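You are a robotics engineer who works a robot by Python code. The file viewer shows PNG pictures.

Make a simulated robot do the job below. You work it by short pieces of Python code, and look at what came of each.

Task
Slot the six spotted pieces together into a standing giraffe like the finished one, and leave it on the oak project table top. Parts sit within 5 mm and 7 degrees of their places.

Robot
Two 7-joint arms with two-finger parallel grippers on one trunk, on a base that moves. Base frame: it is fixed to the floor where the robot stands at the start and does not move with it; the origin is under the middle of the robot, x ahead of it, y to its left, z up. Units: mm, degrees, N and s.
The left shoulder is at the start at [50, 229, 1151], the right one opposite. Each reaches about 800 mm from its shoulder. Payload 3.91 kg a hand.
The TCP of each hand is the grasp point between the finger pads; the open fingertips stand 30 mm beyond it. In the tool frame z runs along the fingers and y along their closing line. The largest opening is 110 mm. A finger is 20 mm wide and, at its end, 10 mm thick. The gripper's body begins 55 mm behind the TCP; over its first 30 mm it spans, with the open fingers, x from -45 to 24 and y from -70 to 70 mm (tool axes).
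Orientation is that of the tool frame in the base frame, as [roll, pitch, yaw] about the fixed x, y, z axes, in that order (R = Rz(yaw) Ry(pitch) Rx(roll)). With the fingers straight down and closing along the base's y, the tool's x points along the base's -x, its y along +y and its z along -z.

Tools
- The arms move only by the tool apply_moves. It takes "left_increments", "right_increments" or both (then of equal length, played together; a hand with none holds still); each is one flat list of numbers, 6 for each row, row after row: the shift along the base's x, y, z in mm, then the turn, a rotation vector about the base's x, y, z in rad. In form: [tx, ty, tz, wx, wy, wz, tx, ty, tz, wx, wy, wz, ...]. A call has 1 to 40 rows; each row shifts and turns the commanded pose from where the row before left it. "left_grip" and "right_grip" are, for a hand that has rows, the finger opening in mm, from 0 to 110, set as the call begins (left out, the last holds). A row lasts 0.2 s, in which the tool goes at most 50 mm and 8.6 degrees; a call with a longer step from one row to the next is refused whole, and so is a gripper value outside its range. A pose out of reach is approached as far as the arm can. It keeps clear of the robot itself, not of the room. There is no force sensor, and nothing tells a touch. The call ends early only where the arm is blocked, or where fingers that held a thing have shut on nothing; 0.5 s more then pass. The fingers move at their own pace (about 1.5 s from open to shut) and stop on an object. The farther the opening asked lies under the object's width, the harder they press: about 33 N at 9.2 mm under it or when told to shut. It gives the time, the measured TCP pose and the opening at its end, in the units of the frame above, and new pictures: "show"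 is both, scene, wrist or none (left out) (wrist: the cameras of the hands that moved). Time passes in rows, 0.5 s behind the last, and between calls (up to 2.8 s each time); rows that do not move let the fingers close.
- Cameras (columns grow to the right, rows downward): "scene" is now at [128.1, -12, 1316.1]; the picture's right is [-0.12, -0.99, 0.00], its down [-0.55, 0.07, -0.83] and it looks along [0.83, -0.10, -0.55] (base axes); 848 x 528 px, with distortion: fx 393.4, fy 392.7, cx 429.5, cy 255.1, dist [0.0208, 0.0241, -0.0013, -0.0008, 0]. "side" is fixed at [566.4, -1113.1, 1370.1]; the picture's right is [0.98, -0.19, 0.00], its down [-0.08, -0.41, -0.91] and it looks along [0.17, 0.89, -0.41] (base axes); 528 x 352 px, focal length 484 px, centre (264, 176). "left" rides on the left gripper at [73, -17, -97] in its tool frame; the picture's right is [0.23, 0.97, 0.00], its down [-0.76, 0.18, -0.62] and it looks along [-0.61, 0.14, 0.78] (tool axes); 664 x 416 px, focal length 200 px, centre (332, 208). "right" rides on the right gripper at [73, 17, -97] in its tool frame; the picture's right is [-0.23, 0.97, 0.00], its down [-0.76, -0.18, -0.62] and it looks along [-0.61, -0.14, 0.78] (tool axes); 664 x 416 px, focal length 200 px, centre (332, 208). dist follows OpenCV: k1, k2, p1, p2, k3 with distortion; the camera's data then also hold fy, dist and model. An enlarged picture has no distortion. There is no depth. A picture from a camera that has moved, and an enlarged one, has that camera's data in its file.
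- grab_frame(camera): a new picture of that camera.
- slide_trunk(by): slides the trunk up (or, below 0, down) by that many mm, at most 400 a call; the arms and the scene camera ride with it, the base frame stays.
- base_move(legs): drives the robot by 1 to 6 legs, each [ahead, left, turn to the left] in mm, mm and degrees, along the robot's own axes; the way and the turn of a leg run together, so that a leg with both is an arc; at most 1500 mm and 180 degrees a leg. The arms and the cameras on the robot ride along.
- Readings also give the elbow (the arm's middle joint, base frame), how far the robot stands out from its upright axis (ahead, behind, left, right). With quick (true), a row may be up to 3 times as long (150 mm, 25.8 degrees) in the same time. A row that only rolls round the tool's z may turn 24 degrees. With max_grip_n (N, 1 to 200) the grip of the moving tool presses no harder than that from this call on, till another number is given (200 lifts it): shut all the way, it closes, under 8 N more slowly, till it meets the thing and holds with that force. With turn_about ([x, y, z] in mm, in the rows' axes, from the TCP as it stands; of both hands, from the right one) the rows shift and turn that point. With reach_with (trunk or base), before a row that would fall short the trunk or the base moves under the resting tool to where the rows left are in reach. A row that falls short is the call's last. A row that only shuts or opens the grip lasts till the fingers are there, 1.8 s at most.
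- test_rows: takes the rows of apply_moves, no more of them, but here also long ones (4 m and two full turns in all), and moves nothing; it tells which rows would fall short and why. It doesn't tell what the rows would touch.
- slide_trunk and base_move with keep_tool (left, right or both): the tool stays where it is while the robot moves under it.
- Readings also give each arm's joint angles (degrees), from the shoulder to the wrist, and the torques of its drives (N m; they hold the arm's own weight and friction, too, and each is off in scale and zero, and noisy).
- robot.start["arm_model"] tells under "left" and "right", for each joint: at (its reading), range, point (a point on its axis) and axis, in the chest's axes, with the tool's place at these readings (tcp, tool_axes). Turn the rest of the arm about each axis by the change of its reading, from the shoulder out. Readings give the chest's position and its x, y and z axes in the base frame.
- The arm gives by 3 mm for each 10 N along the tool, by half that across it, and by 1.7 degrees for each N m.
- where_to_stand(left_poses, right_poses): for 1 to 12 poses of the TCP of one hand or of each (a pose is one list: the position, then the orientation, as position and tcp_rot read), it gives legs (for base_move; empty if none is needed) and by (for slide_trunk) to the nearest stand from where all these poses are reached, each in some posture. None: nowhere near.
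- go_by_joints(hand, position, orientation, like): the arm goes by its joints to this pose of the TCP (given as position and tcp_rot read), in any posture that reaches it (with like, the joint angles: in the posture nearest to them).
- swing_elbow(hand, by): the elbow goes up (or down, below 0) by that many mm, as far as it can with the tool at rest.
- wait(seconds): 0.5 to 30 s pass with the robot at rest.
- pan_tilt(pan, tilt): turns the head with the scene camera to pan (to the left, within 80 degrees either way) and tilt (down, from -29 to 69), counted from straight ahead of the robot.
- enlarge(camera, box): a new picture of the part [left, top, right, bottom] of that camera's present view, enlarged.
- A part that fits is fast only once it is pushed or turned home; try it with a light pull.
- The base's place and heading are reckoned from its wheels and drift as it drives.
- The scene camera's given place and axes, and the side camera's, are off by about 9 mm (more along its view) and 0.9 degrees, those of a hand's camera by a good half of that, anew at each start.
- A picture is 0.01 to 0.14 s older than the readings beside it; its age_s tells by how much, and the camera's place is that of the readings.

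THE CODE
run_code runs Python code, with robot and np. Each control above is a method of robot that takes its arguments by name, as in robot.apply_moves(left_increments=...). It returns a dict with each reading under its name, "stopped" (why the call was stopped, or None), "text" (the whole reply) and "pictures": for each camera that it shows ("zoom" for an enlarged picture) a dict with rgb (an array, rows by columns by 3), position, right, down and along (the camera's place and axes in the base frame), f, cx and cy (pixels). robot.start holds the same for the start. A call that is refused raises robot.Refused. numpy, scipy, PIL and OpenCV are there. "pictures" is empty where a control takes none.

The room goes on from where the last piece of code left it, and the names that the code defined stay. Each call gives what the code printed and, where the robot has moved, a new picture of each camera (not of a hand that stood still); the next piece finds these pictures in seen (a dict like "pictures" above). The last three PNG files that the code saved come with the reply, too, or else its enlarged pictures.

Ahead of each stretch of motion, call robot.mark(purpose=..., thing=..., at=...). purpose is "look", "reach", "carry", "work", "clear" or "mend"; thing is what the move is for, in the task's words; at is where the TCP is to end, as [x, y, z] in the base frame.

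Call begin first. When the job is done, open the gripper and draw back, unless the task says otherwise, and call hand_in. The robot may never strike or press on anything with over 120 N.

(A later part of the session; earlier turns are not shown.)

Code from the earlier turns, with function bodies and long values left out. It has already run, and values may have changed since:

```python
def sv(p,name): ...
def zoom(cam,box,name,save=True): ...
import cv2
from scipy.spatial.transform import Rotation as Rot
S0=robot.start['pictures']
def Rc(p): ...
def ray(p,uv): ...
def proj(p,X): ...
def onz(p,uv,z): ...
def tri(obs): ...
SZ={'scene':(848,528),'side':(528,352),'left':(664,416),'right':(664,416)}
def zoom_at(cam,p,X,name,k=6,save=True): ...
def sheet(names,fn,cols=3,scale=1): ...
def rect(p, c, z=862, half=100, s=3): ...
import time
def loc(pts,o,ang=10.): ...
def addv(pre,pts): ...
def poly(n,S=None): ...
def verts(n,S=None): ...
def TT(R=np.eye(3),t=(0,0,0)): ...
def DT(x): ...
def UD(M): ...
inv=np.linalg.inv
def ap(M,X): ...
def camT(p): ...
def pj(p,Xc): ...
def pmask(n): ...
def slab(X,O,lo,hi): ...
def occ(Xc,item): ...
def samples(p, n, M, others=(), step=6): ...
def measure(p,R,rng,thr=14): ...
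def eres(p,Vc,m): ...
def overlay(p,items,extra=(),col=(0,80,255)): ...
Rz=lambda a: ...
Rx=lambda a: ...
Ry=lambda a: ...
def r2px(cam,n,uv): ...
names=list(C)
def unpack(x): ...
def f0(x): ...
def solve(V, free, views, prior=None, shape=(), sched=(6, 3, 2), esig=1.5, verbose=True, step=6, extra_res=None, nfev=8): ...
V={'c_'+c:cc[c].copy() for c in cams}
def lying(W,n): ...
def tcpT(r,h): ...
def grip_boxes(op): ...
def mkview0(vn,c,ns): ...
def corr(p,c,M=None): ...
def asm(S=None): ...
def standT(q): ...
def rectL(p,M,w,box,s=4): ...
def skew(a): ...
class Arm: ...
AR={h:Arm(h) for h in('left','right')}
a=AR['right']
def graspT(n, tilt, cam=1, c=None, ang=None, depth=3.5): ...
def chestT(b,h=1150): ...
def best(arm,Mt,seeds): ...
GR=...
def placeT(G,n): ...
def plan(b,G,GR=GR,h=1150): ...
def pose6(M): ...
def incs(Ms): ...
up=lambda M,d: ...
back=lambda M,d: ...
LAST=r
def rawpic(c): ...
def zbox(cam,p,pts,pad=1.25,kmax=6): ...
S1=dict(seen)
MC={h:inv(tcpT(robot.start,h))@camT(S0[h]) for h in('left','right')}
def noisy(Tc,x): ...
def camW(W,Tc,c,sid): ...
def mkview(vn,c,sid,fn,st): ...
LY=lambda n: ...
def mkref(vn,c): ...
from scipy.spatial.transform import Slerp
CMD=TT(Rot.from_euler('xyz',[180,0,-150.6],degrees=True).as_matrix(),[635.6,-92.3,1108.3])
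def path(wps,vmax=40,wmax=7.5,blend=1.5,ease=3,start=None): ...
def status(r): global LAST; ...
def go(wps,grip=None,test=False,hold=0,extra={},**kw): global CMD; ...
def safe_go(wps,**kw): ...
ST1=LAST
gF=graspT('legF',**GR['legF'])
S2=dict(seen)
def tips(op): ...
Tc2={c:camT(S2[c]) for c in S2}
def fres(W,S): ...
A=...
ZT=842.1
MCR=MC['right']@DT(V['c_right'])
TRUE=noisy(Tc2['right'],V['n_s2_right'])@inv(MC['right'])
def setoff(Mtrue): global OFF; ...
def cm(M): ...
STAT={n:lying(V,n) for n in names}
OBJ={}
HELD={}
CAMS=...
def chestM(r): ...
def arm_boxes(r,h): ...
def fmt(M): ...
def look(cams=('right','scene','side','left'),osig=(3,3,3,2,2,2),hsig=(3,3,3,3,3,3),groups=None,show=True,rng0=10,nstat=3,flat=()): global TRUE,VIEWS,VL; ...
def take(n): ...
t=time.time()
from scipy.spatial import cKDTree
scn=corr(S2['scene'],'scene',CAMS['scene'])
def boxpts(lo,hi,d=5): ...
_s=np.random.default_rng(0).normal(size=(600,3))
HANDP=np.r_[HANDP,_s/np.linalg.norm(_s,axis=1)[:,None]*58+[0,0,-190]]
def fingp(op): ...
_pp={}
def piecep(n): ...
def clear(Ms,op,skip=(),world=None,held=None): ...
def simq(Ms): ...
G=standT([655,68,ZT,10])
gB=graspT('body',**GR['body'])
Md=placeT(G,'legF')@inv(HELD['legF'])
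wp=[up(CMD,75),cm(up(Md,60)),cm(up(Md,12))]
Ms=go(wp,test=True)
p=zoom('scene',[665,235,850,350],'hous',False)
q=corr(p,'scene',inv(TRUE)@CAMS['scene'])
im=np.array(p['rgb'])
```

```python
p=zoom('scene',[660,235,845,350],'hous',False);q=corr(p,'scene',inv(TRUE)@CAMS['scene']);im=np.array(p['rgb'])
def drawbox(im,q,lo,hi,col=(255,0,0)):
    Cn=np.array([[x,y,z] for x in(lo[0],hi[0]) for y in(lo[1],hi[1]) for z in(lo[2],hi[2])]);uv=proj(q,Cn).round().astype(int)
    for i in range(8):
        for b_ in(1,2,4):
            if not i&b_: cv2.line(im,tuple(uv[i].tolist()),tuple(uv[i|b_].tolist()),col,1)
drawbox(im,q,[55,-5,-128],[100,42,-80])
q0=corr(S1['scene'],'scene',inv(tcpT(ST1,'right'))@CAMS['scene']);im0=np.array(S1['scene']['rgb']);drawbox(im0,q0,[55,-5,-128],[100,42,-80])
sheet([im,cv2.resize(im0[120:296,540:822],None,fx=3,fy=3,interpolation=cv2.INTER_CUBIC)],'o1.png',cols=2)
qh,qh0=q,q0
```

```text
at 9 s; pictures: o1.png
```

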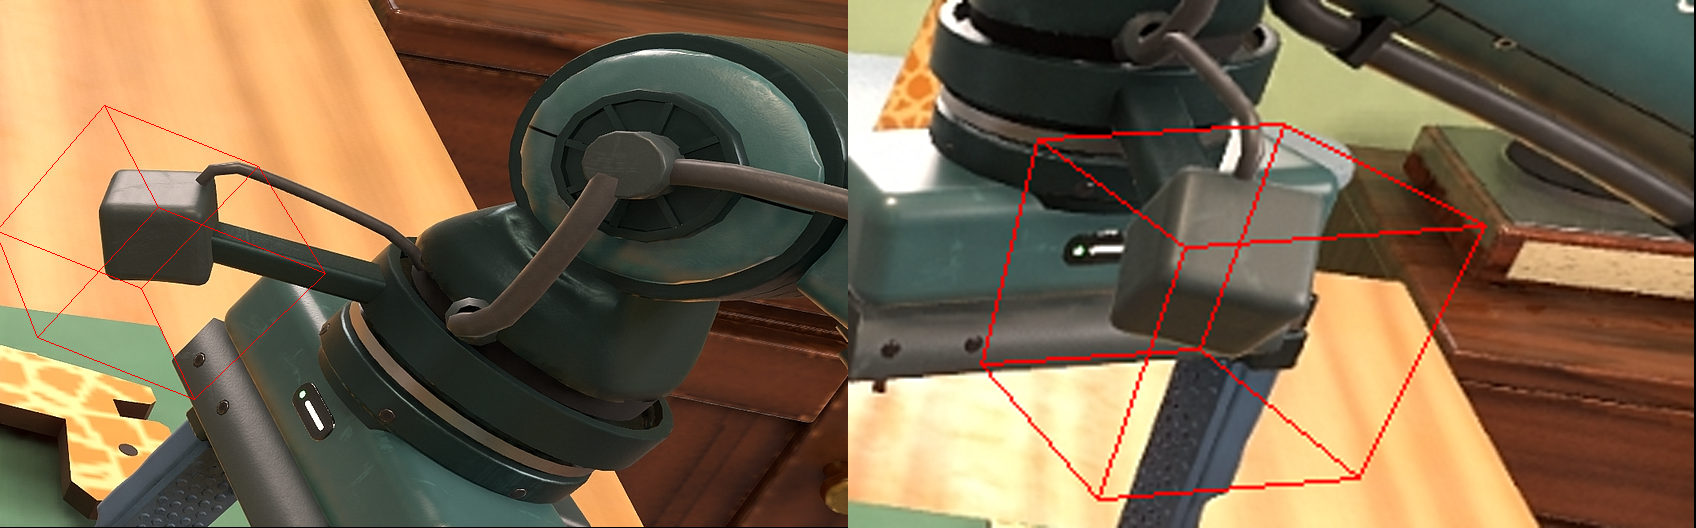

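```python
HANDP=np.r_[boxpts([-45,-70,-85],[24,70,-55]),boxpts([-45,-66,-120],[28,66,-85]),boxpts([-42,-42,-160],[42,42,-120]),ap(MC['right'],boxpts([-13,-13,-26],[13,13,1],3)),_s/np.linalg.norm(_s,axis=1)[:,None]*58+[0,0,-190]]
G=standT([655,65,ZT,10])
Md=placeT(G,'legF')@inv(HELD['legF'])
robot.mark(purpose='carry',thing='front leg piece of the giraffe',at=cm(Md)[:3,3].round().tolist())
r=safe_go([up(CMD,85),cm(up(Md,65)),cm(up(Md,10))])
look()
```

```text
t 14.5 stopped None tcp [732.0, 77.7, 927.1] err [ 1.37  1.04 -0.65] [ 0.26  0.   -0.1 ] open 67.0
  q [94.5, 8.7, -126.0, 100.8, -155.4, 95.7, -49.7] tau [13.22, 1.28, 5.7, -1.92, -0.61, 0.61, -0.13] elbow [659.9, -172.5, 1159.5] chest [222.1, -123.2, 1147.2]
ri:legF ri:legF ri:neck ri:body sc:legF sc:legN sc:conn sc:ears si:legF le:legF le:body le:neck le:ears
n/med px: [(241, 0.16), (249, 0.17), (245, 0.26), (219, 0.14), (33, 0.09), (302, 0.16), (134, 0.13), (85, 0.14), (141, 0.14), (183, 0.17), (176, 0.41), (204, 0.36), (26, 0.16)]
true-cmd [ 0.42 -1.5   0.94  0.3   0.12 -0.03]
scene [ 0.33 -0.29 -2.29  0.03  0.1   0.02]
legF [754.78  79.42 851.05] up [ 0.07 -0.19] yaw -80.27  change [ 0.07  0.01 -0.09 -0.13 -0.13  0.03] sd [0.03 0.05 0.11 0.07 0.1  0.03]
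at 14 s; pictures: scene, right, side, look.png
```

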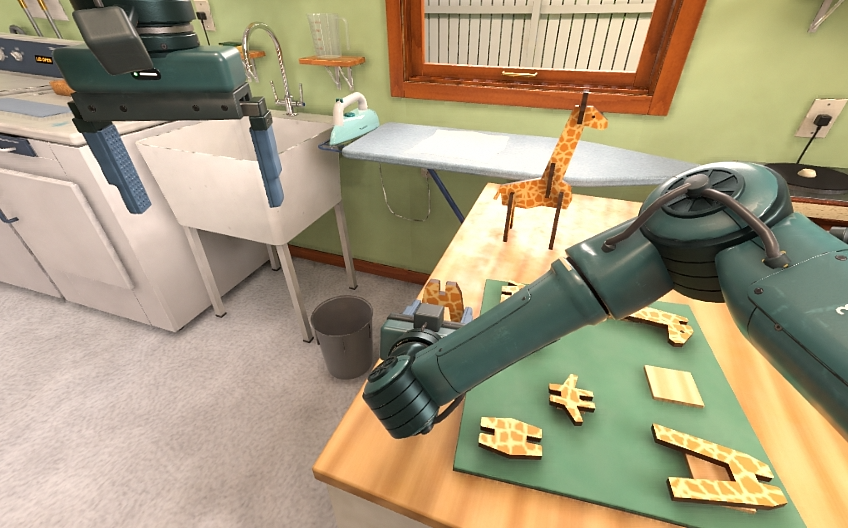

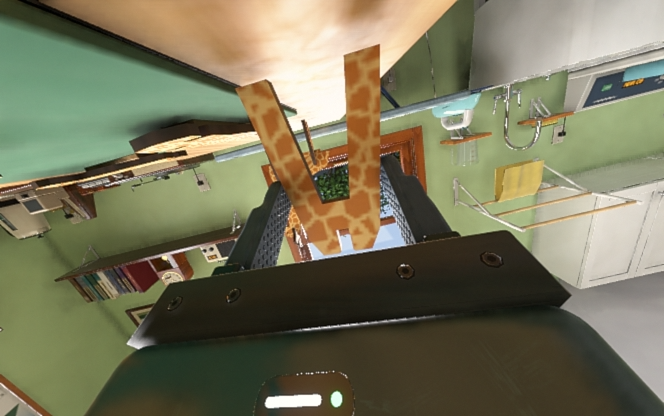

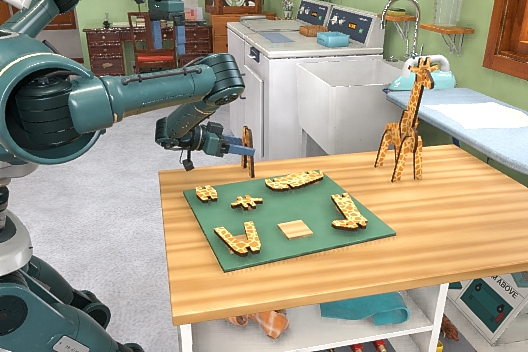

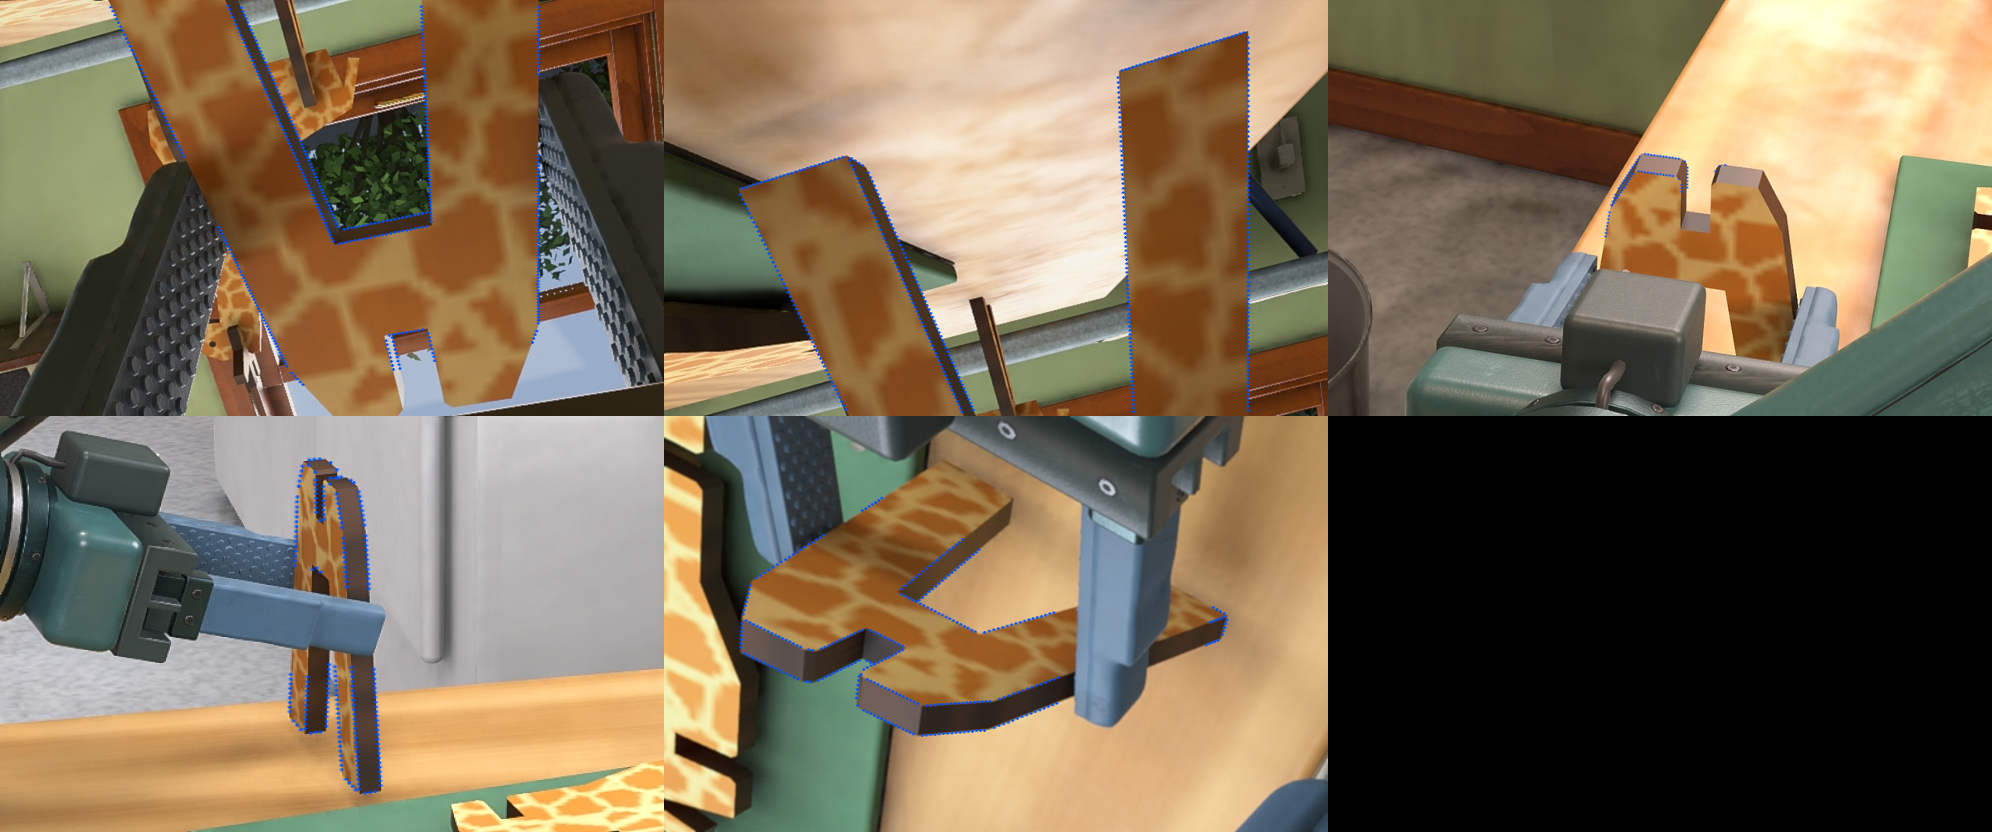

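```python
SC0=CAMS['scene'].copy()
_look=look
import inspect
def look(**k):
    CAMS['scene']=up(SC0,LAST['chest position'][2]-1150.2);return _look(**k)
def aim(n,Mgoal):
    # commanded tool pose that brings the held piece n to Mgoal
    return cm(Mgoal@inv(HELD[n]))
G=standT([655.5,62,ZT,9.8])
r=go([aim('legF',up(placeT(G,'legF'),-0.15))],vmax=5,blend=.5)
look(rng0=5)
```

```text
t 15.4 stopped None tcp [731.4, 77.9, 919.5] err [0.94 1.29 0.82] [-0.03 -0.01 -0.1 ] open 67.0
  q [93.6, 8.0, -126.7, 99.8, -155.9, 95.6, -49.5] tau [12.25, 0.48, 5.47, -1.93, -0.7, 0.65, -0.09] elbow [660.1, -171.7, 1153.5] chest [222.1, -123.1, 1147.2]
ri:legF ri:legF ri:neck ri:body ri:ears sc:legF sc:legN sc:conn sc:ears si:legF le:legF le:body le:neck le:ears
n/med px: [(251, 0.16), (210, 0.21), (233, 0.21), (243, 0.17), (40, 0.12), (32, 0.23), (267, 0.09), (127, 0.09), (71, 0.11), (133, 0.1), (177, 0.18), (210, 0.41), (215, 0.4), (44, 0.16)]
true-cmd [ 0.66 -1.46  1.31 -0.    0.01 -0.01]
legF [755.03  78.8  842.4 ] up [-0.07  0.28] yaw -80.23  change [-0.03 -0.    0.06 -0.03 -0.05 -0.02] sd [0.04 0.07 0.14 0.07 0.11 0.04]
at 15 s; pictures: scene, right, side, look.png
```

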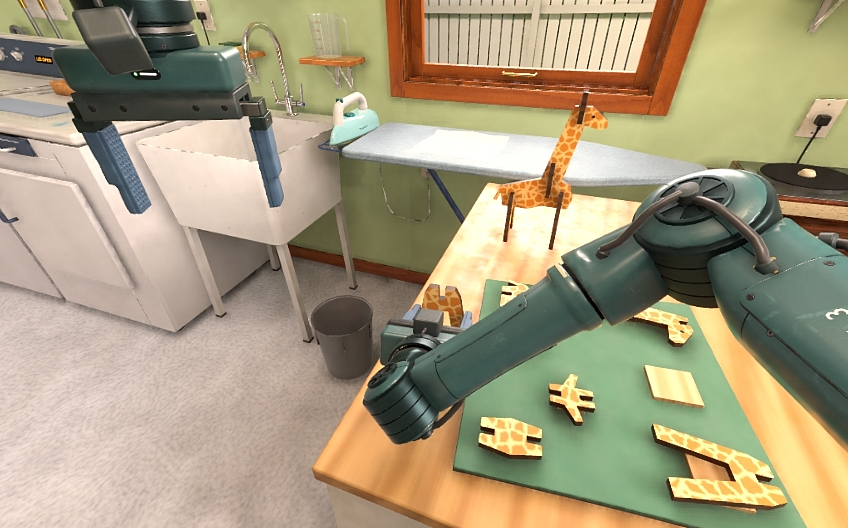

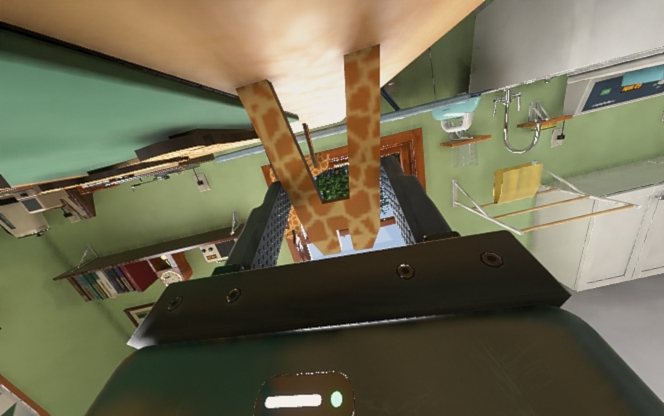

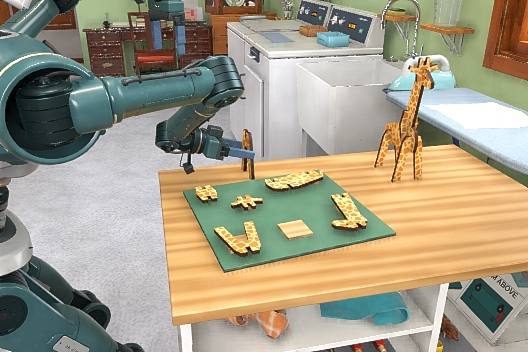

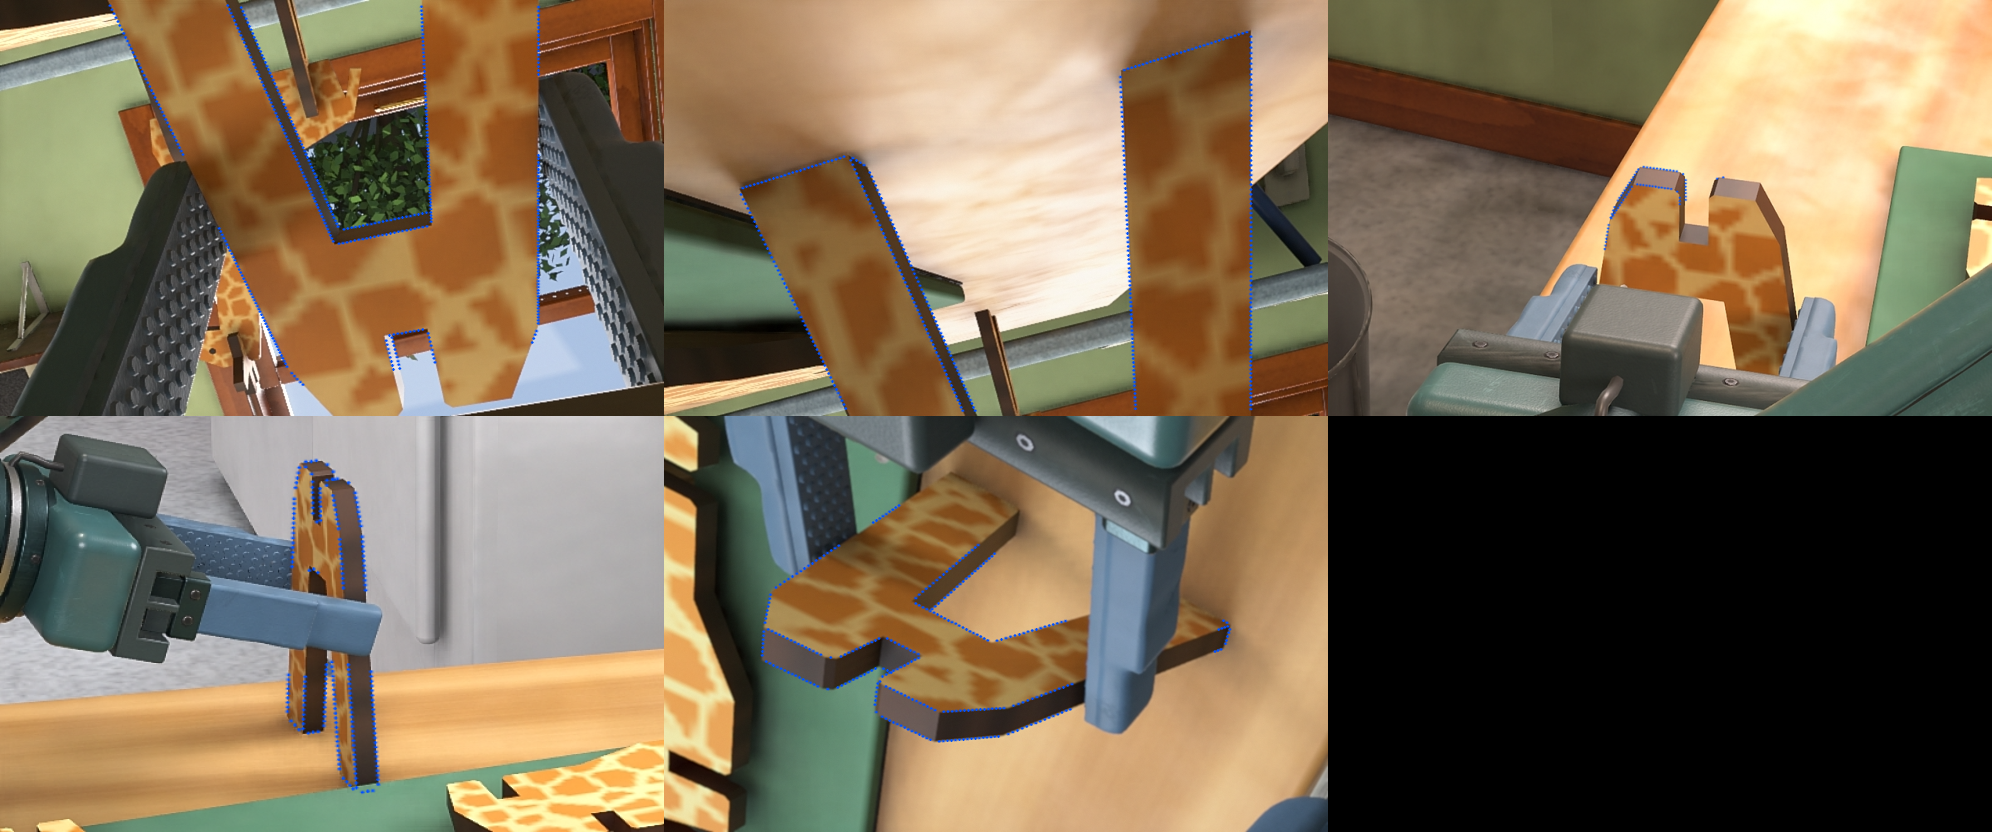

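```python
def drop(n): OBJ[n]=noisy(CMD,OFF)@HELD.pop(n)
robot.mark(purpose='clear',thing='front leg piece of the giraffe',at=back(CMD,45)[:3,3].round().tolist())
r=robot.apply_moves(right_increments=[0]*6,right_grip=88);status(r);drop('legF')
look(rng0=5,show=False)
```

```text
t 16.2 stopped None tcp [731.4, 78.0, 919.5] err [0.94 1.39 0.82] [-0.03 -0.01 -0.1 ] open 87.8
  q [93.5, 8.0, -126.7, 99.8, -155.9, 95.6, -49.5] tau [12.42, 0.54, 5.82, -1.83, -0.61, 0.66, -0.13] elbow [660.1, -171.7, 1153.5] chest [222.1, -123.2, 1147.2]
ri:legF ri:legF ri:neck ri:body ri:ears sc:legF sc:legN sc:conn sc:ears si:legF le:legF le:body le:neck le:ears
n/med px: [(280, 0.16), (190, 0.24), (230, 0.19), (246, 0.19), (40, 0.1), (37, 0.29), (267, 0.09), (125, 0.1), (66, 0.1), (129, 0.1), (200, 0.22), (187, 0.39), (214, 0.4), (45, 0.21)]
true-cmd [ 0.66 -1.39  1.29  0.    0.01 -0.02]
legF [754.97  79.   842.17] up [0.01 0.02] yaw -80.19  change [-0.2  -0.23  0.02 -0.04  0.04 -0.27] sd [0.1  0.08 0.12 0.07 0.11 0.04]
at 16 s; pictures: scene, right, side, 163_zoom.png, 164_zoom.png, 165_zoom.png
```

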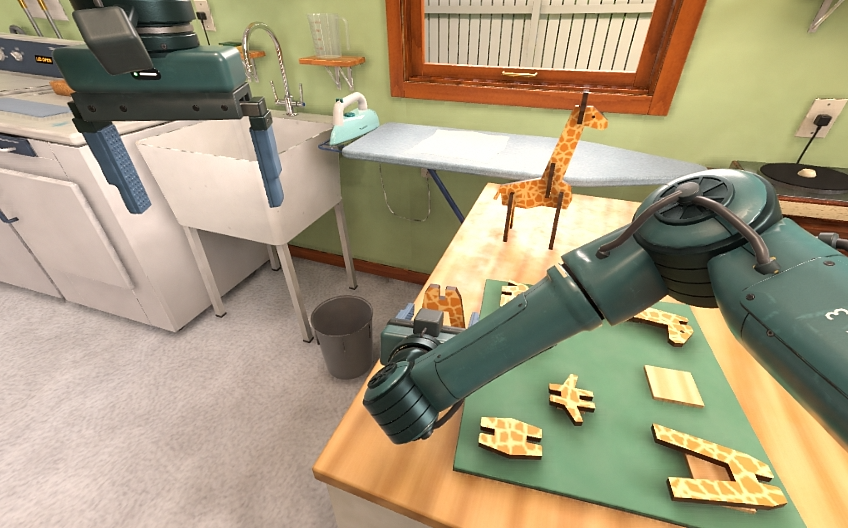

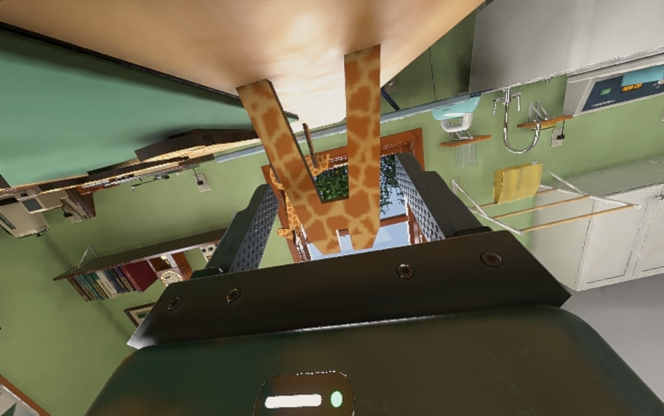

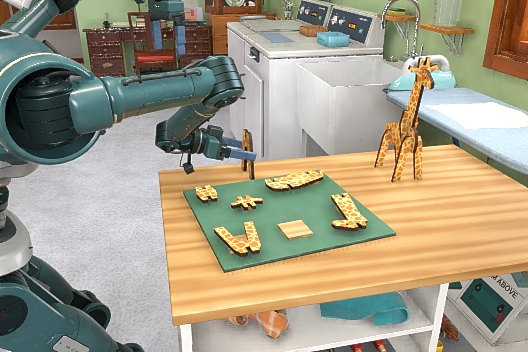

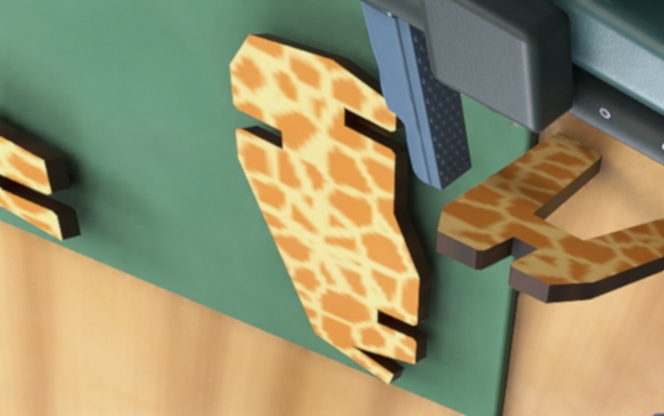

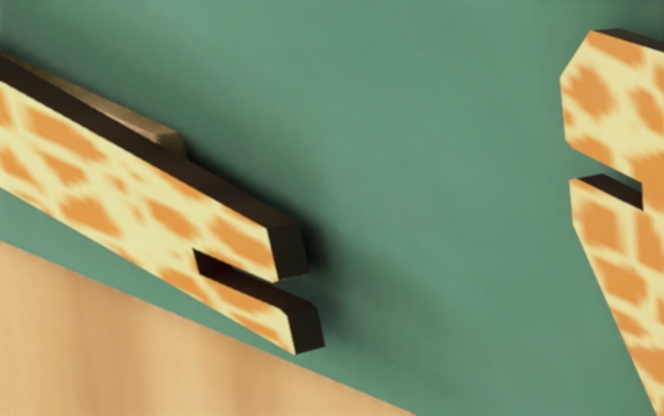

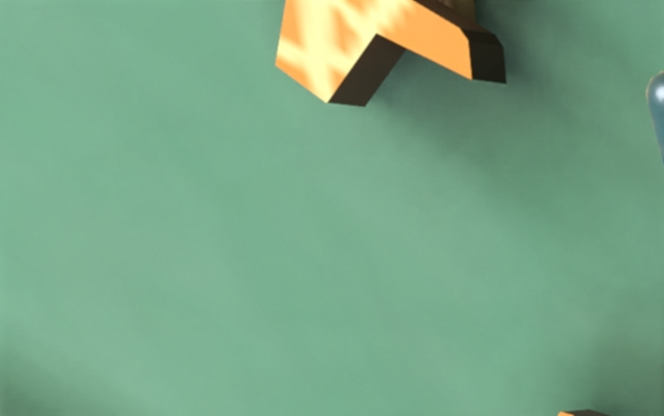

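```python
OFF_PLACE=OFF.copy();OFF_PICK=np.array([0,1.8,2.0,0.05,0.15,0])
GR['legN']=dict(tilt=21,cam=1,c=(0,62));gN=graspT('legN',**GR['legN'])
clear([placeT(G,'legN')@gN],65,skip=['legN'])
OFF=OFF_PICK.copy();Mp=cm(STAT['legN']@gN)
wp=[up(back(CMD,55),25),up(back(CMD,70),55),back(Mp,75),Mp]
Ms=go(wp,test=True);clear(Ms,88)
```

```text
hand obj [51]
hand tab [15]
fing obj [42]
fing tab [50]
24 rows: every row is in reach
hand obj [55, 58, 68, 86, 106, 116, 118, 117, 117, 118, 122, 128, 136, 136, 133, 133, 135, 134, 132, 131, 125, 108, 85, 66, 58]
hand tab [13, 17, 30, 52, 76, 94, 107, 118, 130, 139, 140, 142, 143, 146, 148, 152, 155, 155, 152, 149, 141, 123, 100, 82, 76]
fing obj [8, 8, 16, 34, 51, 58, 59, 57, 61, 73, 71, 67, 68, 73, 64, 57, 54, 54, 54, 55, 50, 35, 18, 10, 10]
fing tab [57, 61, 74, 96, 115, 123, 119, 112, 105, 98, 93, 88, 85, 82, 80, 79, 78, 78, 77, 77, 72, 55, 34, 15, 9]
at 16 s; pictures: scene, side
```

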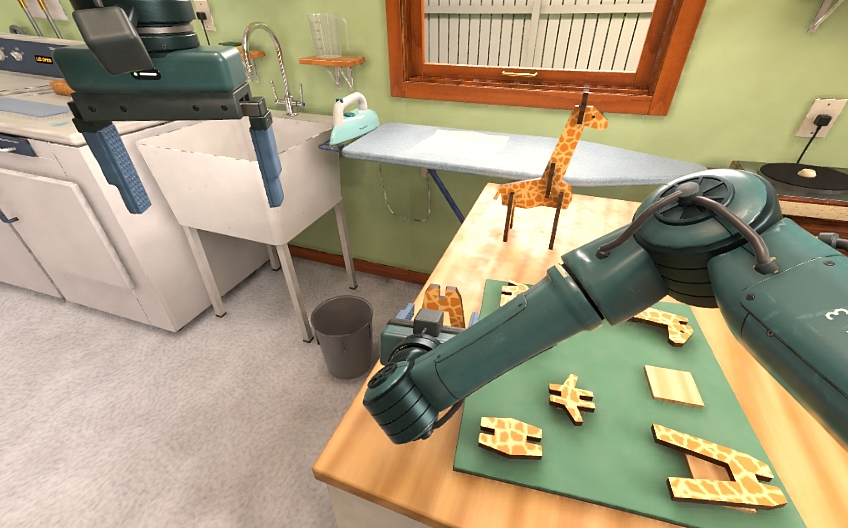

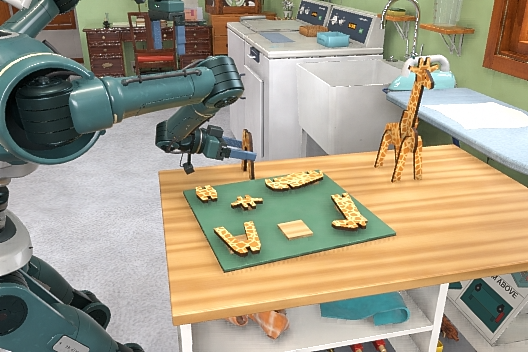

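```python
def path(wps,vmax=40,wmax=7.5,blend=1.5,start=None):
    Ms=[CMD if start is None else start]+list(wps);vs=np.broadcast_to(vmax,len(wps))
    ln=[max(np.linalg.norm(B[:3,3]-A_[:3,3])/v,np.linalg.norm(UD(inv(A_)@B)[3:])/wmax,1e-6) for A_,B,v in zip(Ms[:-1],Ms[1:],vs)]
    k=np.r_[0,np.cumsum(ln)];L=k[-1];sl=Slerp(k,Rot.from_matrix([M[:3,:3] for M in Ms]));P=np.array([M[:3,3] for M in Ms])
    if L<=1 and len(wps)==1: return Ms
    wd=min(2*blend,L);N=int(np.ceil(L+wd));out=[Ms[0]]
    for i in range(1,N+1):
        s=np.clip(-wd/2+(L+wd)*i/N+np.linspace(-wd/2,wd/2,21),0,L)
        out.append(TT(sl(s).mean().as_matrix(),[np.interp(s,k,P[:,j]).mean() for j in range(3)]))
    out[-1]=Ms[-1];return out
def mark(p,t,M): robot.mark(purpose=p,thing=t,at=M[:3,3].round().tolist())
Mc=up(back(CMD,50),20);mark('clear','front leg piece of the giraffe',Mc);go([Mc],vmax=25,blend=1)
mark('reach','hind leg piece of the giraffe',Mp)
safe_go([up(back(CMD,12),30),back(Mp,70),back(Mp,1.0)],vmax=[40,40,22])
look(cams=('right','scene','side'),flat=['legF']);print(UD(inv(STAT['legN']@gN)@TRUE))
```

```text
t 17.6 stopped None tcp [685.1, 69.9, 954.1] err [1.56 1.33 0.13] [-0.03 -0.01  0.  ] open 87.8
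  q [101.2, 3.7, -127.6, 109.2, -146.6, 101.8, -43.5] tau [11.85, 0.86, 5.37, -2.12, -0.45, 0.81, -0.14] elbow [645.7, -150.2, 1197.8] chest [221.7, -122.2, 1150.2]
t 22.6 stopped None tcp [689.7, -292.0, 884.1] err [1.67 1.47 0.11] [-0.21 -0.09  0.08] open 87.8
  q [97.3, 97.8, -114.3, 119.8, -82.7, 62.0, -53.2] tau [2.97, -0.63, 6.52, -0.06, 0.24, -0.33, -0.13] elbow [508.6, -578.9, 1136.3] chest [221.8, -122.2, 1150.5]
ri:legN ri:neck sc:legF sc:legN sc:neck sc:conn
n/med px: [(260, 0.11), (3, 0.03), (309, 0.13), (455, 0.1), (321, 0.06), (258, 0.07)]
true-cmd [ 2.2   2.08  2.09  0.07 -0.17  0.01]
scene [ 0.09 -0.15 -1.13  0.01  0.03  0.01]
legF [754.81  78.97 842.16] up [0.01 0.01] yaw -80.19  change [ 0.   -0.    0.16 -0.    0.   -0.01] sd [0.09 0.05 0.17 0.03 0.28 0.03]
[-0.06  2.22 -1.12 -0.29 -0.03 -0.12]
at 23 s; pictures: scene, right, side, look.png
```

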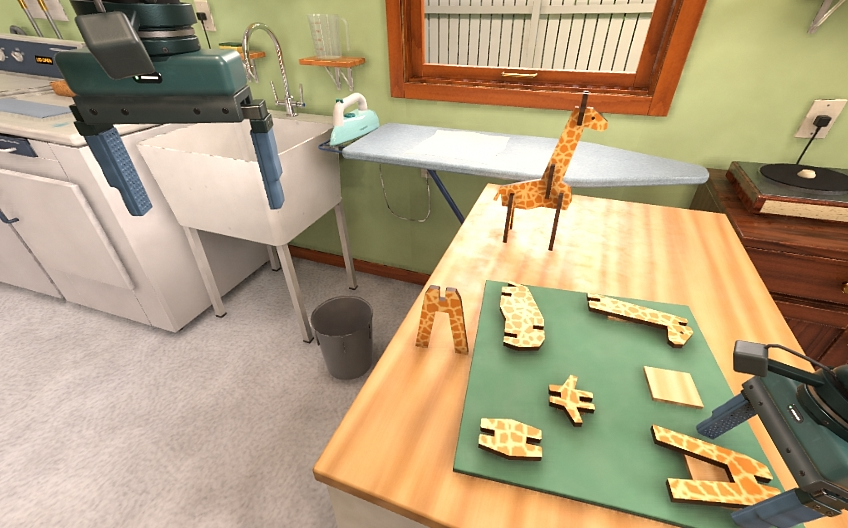

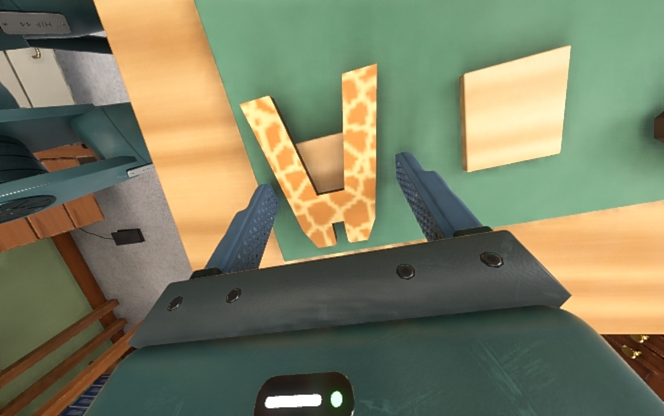

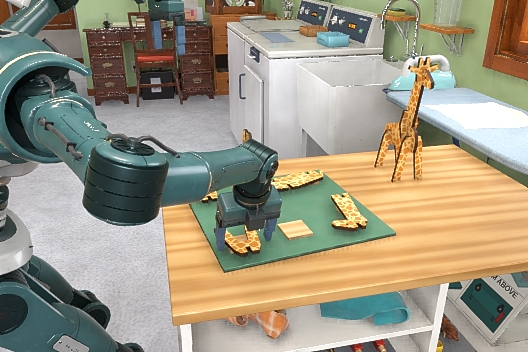

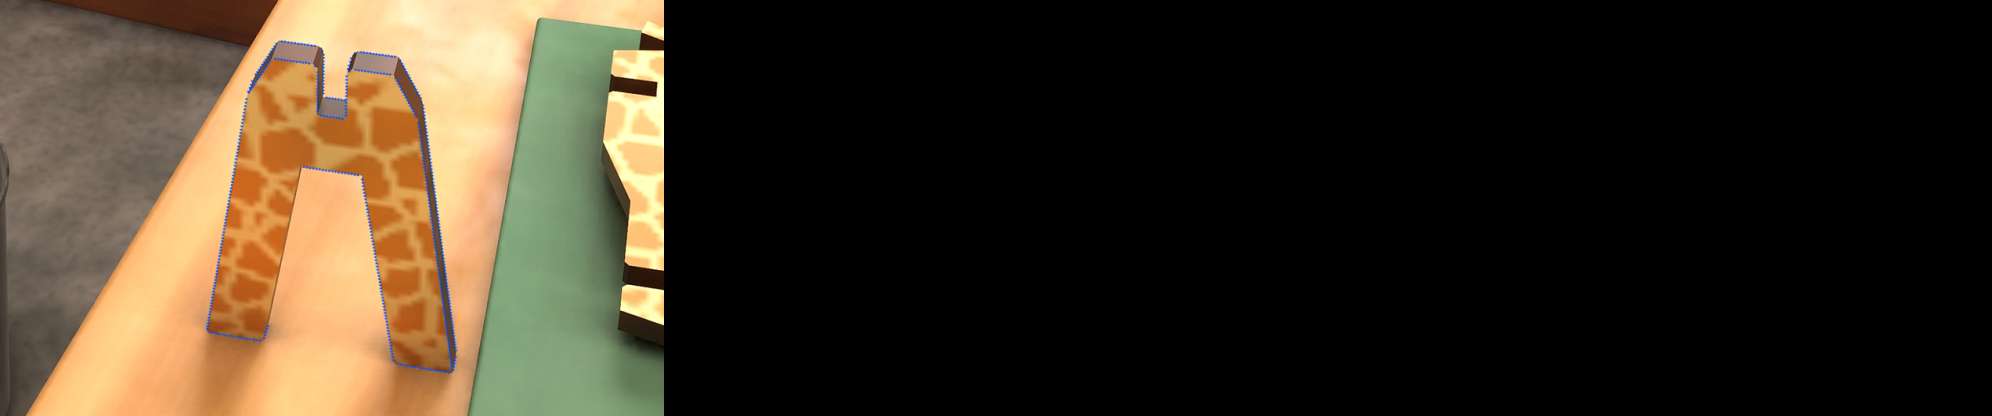

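```python
go([cm(STAT['legN']@gN)],grip=0,hold=4,extra=dict(max_grip_n=18))
take('legN');look(cams=('right','scene'),flat=['legF'],show=False,nstat=2)
def Gfrom(n,M):
    M=M@inv(placeT(np.eye(4),n));o=ap(M,[0,A['legN'][1,3],0]);return standT([o[0],o[1],ZT,np.degrees(np.arctan2(M[1,0],M[0,0]))])
ZT=842.16;G=Gfrom('legF',OBJ['legF'])
assert 60<LAST['right_opening']<70
OFF=OFF_PLACE.copy();Md=aim('legN',placeT(G,'legN'))
wp=[up(CMD,85),up(Md,65),up(Md,8)]
Ms=go(wp,test=True,vmax=[35,40,25]);clear(Ms,66)
sheet([LAST and VIEWS[0][1][0]['rgb']],'o1.png',cols=1)
```

```text
t 24.0 stopped None tcp [687.9, -292.2, 884.4] err [2.13 1.2  1.44] [-0.37  0.04  0.16] open 67.2
  q [97.0, 97.6, -114.3, 120.1, -82.7, 62.2, -52.7] tau [2.75, -0.63, 6.42, -0.26, 0.27, -0.22, -0.11] elbow [511.6, -575.6, 1140.5] chest [221.8, -122.2, 1150.5]
ri:legN ri:legN sc:legN sc:legF sc:neck sc:conn
n/med px: [(274, 0.13), (249, 0.15), (394, 0.09), (311, 0.12), (321, 0.08), (258, 0.08)]
true-cmd [ 1.68  2.98  2.51 -0.17 -0.08  0.04]
scene [ 0.08 -0.21 -0.8   0.01  0.05  0.02]
legN [ 675.3  -221.57  861.57] up [  9.96 -56.42] yaw -169.99  change [ 0.1   1.05 -0.04 -0.23  0.08  0.13] sd [0.02 0.03 0.1  0.12 0.13 0.03]
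legF [754.88  79.03 842.16] up [0.02 0.01] yaw -80.16  change [-0.05 -0.   -0.08 -0.    0.03 -0.01] sd [0.1  0.05 0.19 0.03 0.28 0.03]
24 rows: every row is in reach
hand obj [146, 149, 158, 173, 186, 193, 184, 176, 170, 165, 159, 148, 139, 132, 126, 121, 116, 112, 110, 109, 102, 88, 71, 60, 56]
hand tab [75, 82, 99, 125, 147, 159, 161, 162, 163, 159, 154, 149, 144, 140, 137, 134, 128, 116, 103, 90, 74, 55, 37, 24, 20]
fing obj [118, 118, 119, 124, 127, 121, 108, 96, 88, 85, 85, 78, 74, 71, 66, 67, 70, 74, 79, 85, 86, 76, 61, 51, 47]
fing tab [9, 15, 32, 58, 79, 89, 89, 88, 88, 86, 85, 85, 85, 86, 88, 91, 94, 98, 102, 106, 103, 90, 73, 61, 56]
legN obj [68, 68, 69, 77, 84, 83, 74, 68, 62, 59, 54, 42, 32, 25, 23, 23, 24, 26, 30, 38, 44, 43, 41, 41, 41]
legN tab [12, 18, 35, 61, 81, 87, 82, 75, 69, 63, 58, 54, 50, 48, 47, 47, 48, 50, 53, 56, 53, 40, 23, 11, 6]
at 24 s; pictures: scene, right, side, o1.png
```

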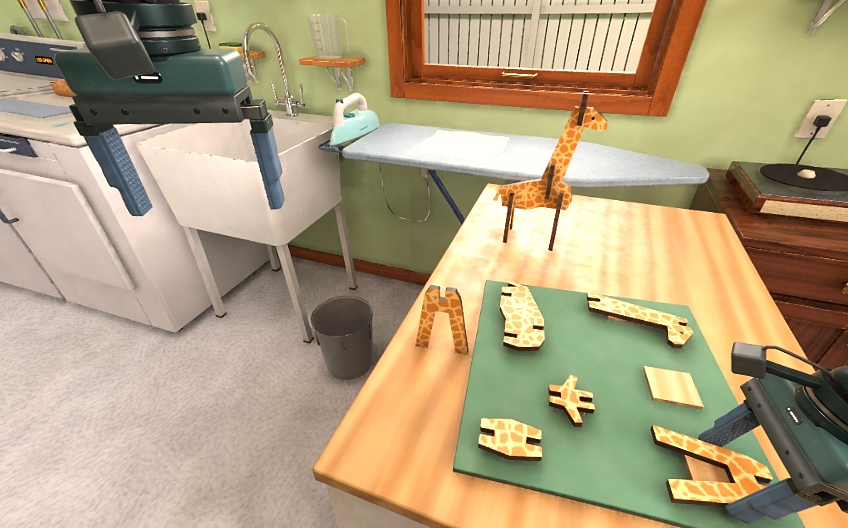

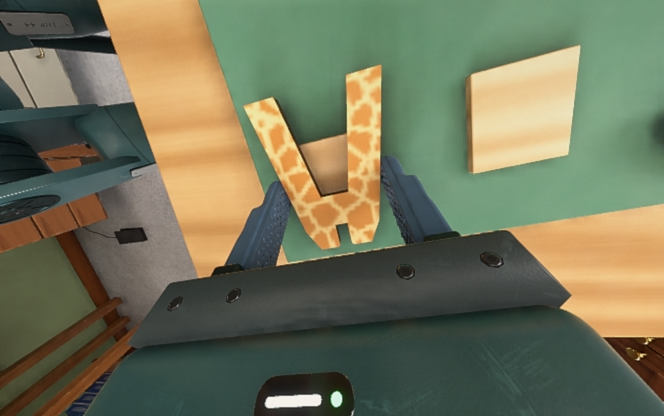

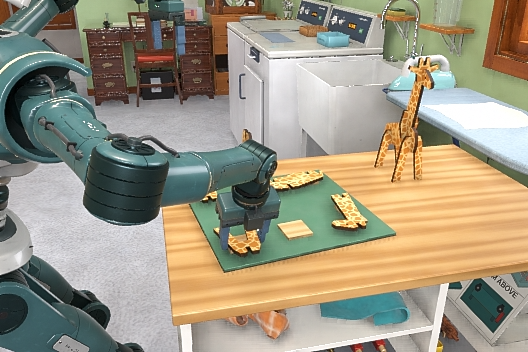

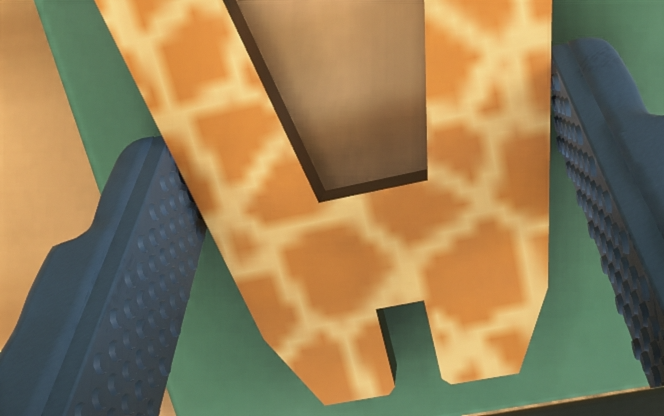

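```python
mark('carry','hind leg piece of the giraffe',Md)
go(wp,vmax=[35,40,25]);look(flat=['legF'])
G=Gfrom('legF',OBJ['legF']);print('rel',UD(inv(placeT(G,'legN'))@TRUE@HELD['legN']))
```

```text
t 29.1 stopped None tcp [633.0, 62.0, 919.3] err [1.54 2.88 0.53] [-0.01  0.14 -0.2 ] open 67.1
  q [101.6, -6.1, -132.5, 111.5, -137.8, 102.5, -30.9] tau [10.71, 1.74, 4.19, -2.14, -0.49, 0.78, -0.06] elbow [621.4, -109.7, 1197.7] chest [222.2, -123.2, 1149.8]
ri:legN ri:legN ri:legF ri:conn ri:ears ri:neck sc:ears si:legN si:legF le:legN le:legF le:body le:neck le:ears
n/med px: [(229, 0.19), (257, 0.17), (183, 0.2), (263, 0.29), (278, 0.19), (239, 0.25), (45, 0.08), (120, 0.12), (200, 0.11), (207, 0.13), (299, 0.19), (222, 0.42), (214, 0.37), (90, 0.16)]
true-cmd [ 0.98  0.43  2.27  0.07  0.18 -0.08]
legN [655.76  63.64 851.08] up [ 0.29 -0.02] yaw -80.23  change [ 0.06  0.01  0.04 -0.12 -0.01  0.03] sd [0.03 0.04 0.1  0.06 0.08 0.04]
legF [754.98  79.09 842.17] up [0.02 0.  ] yaw -80.22  change [-0.04  0.01 -0.11 -0.   -0.05 -0.  ] sd [0.07 0.05 0.07 0.03 0.08 0.03]
rel [-1.64  8.92 -0.28 -0.28 -0.02 -0.06]
at 29 s; pictures: scene, right, side, look.png
```

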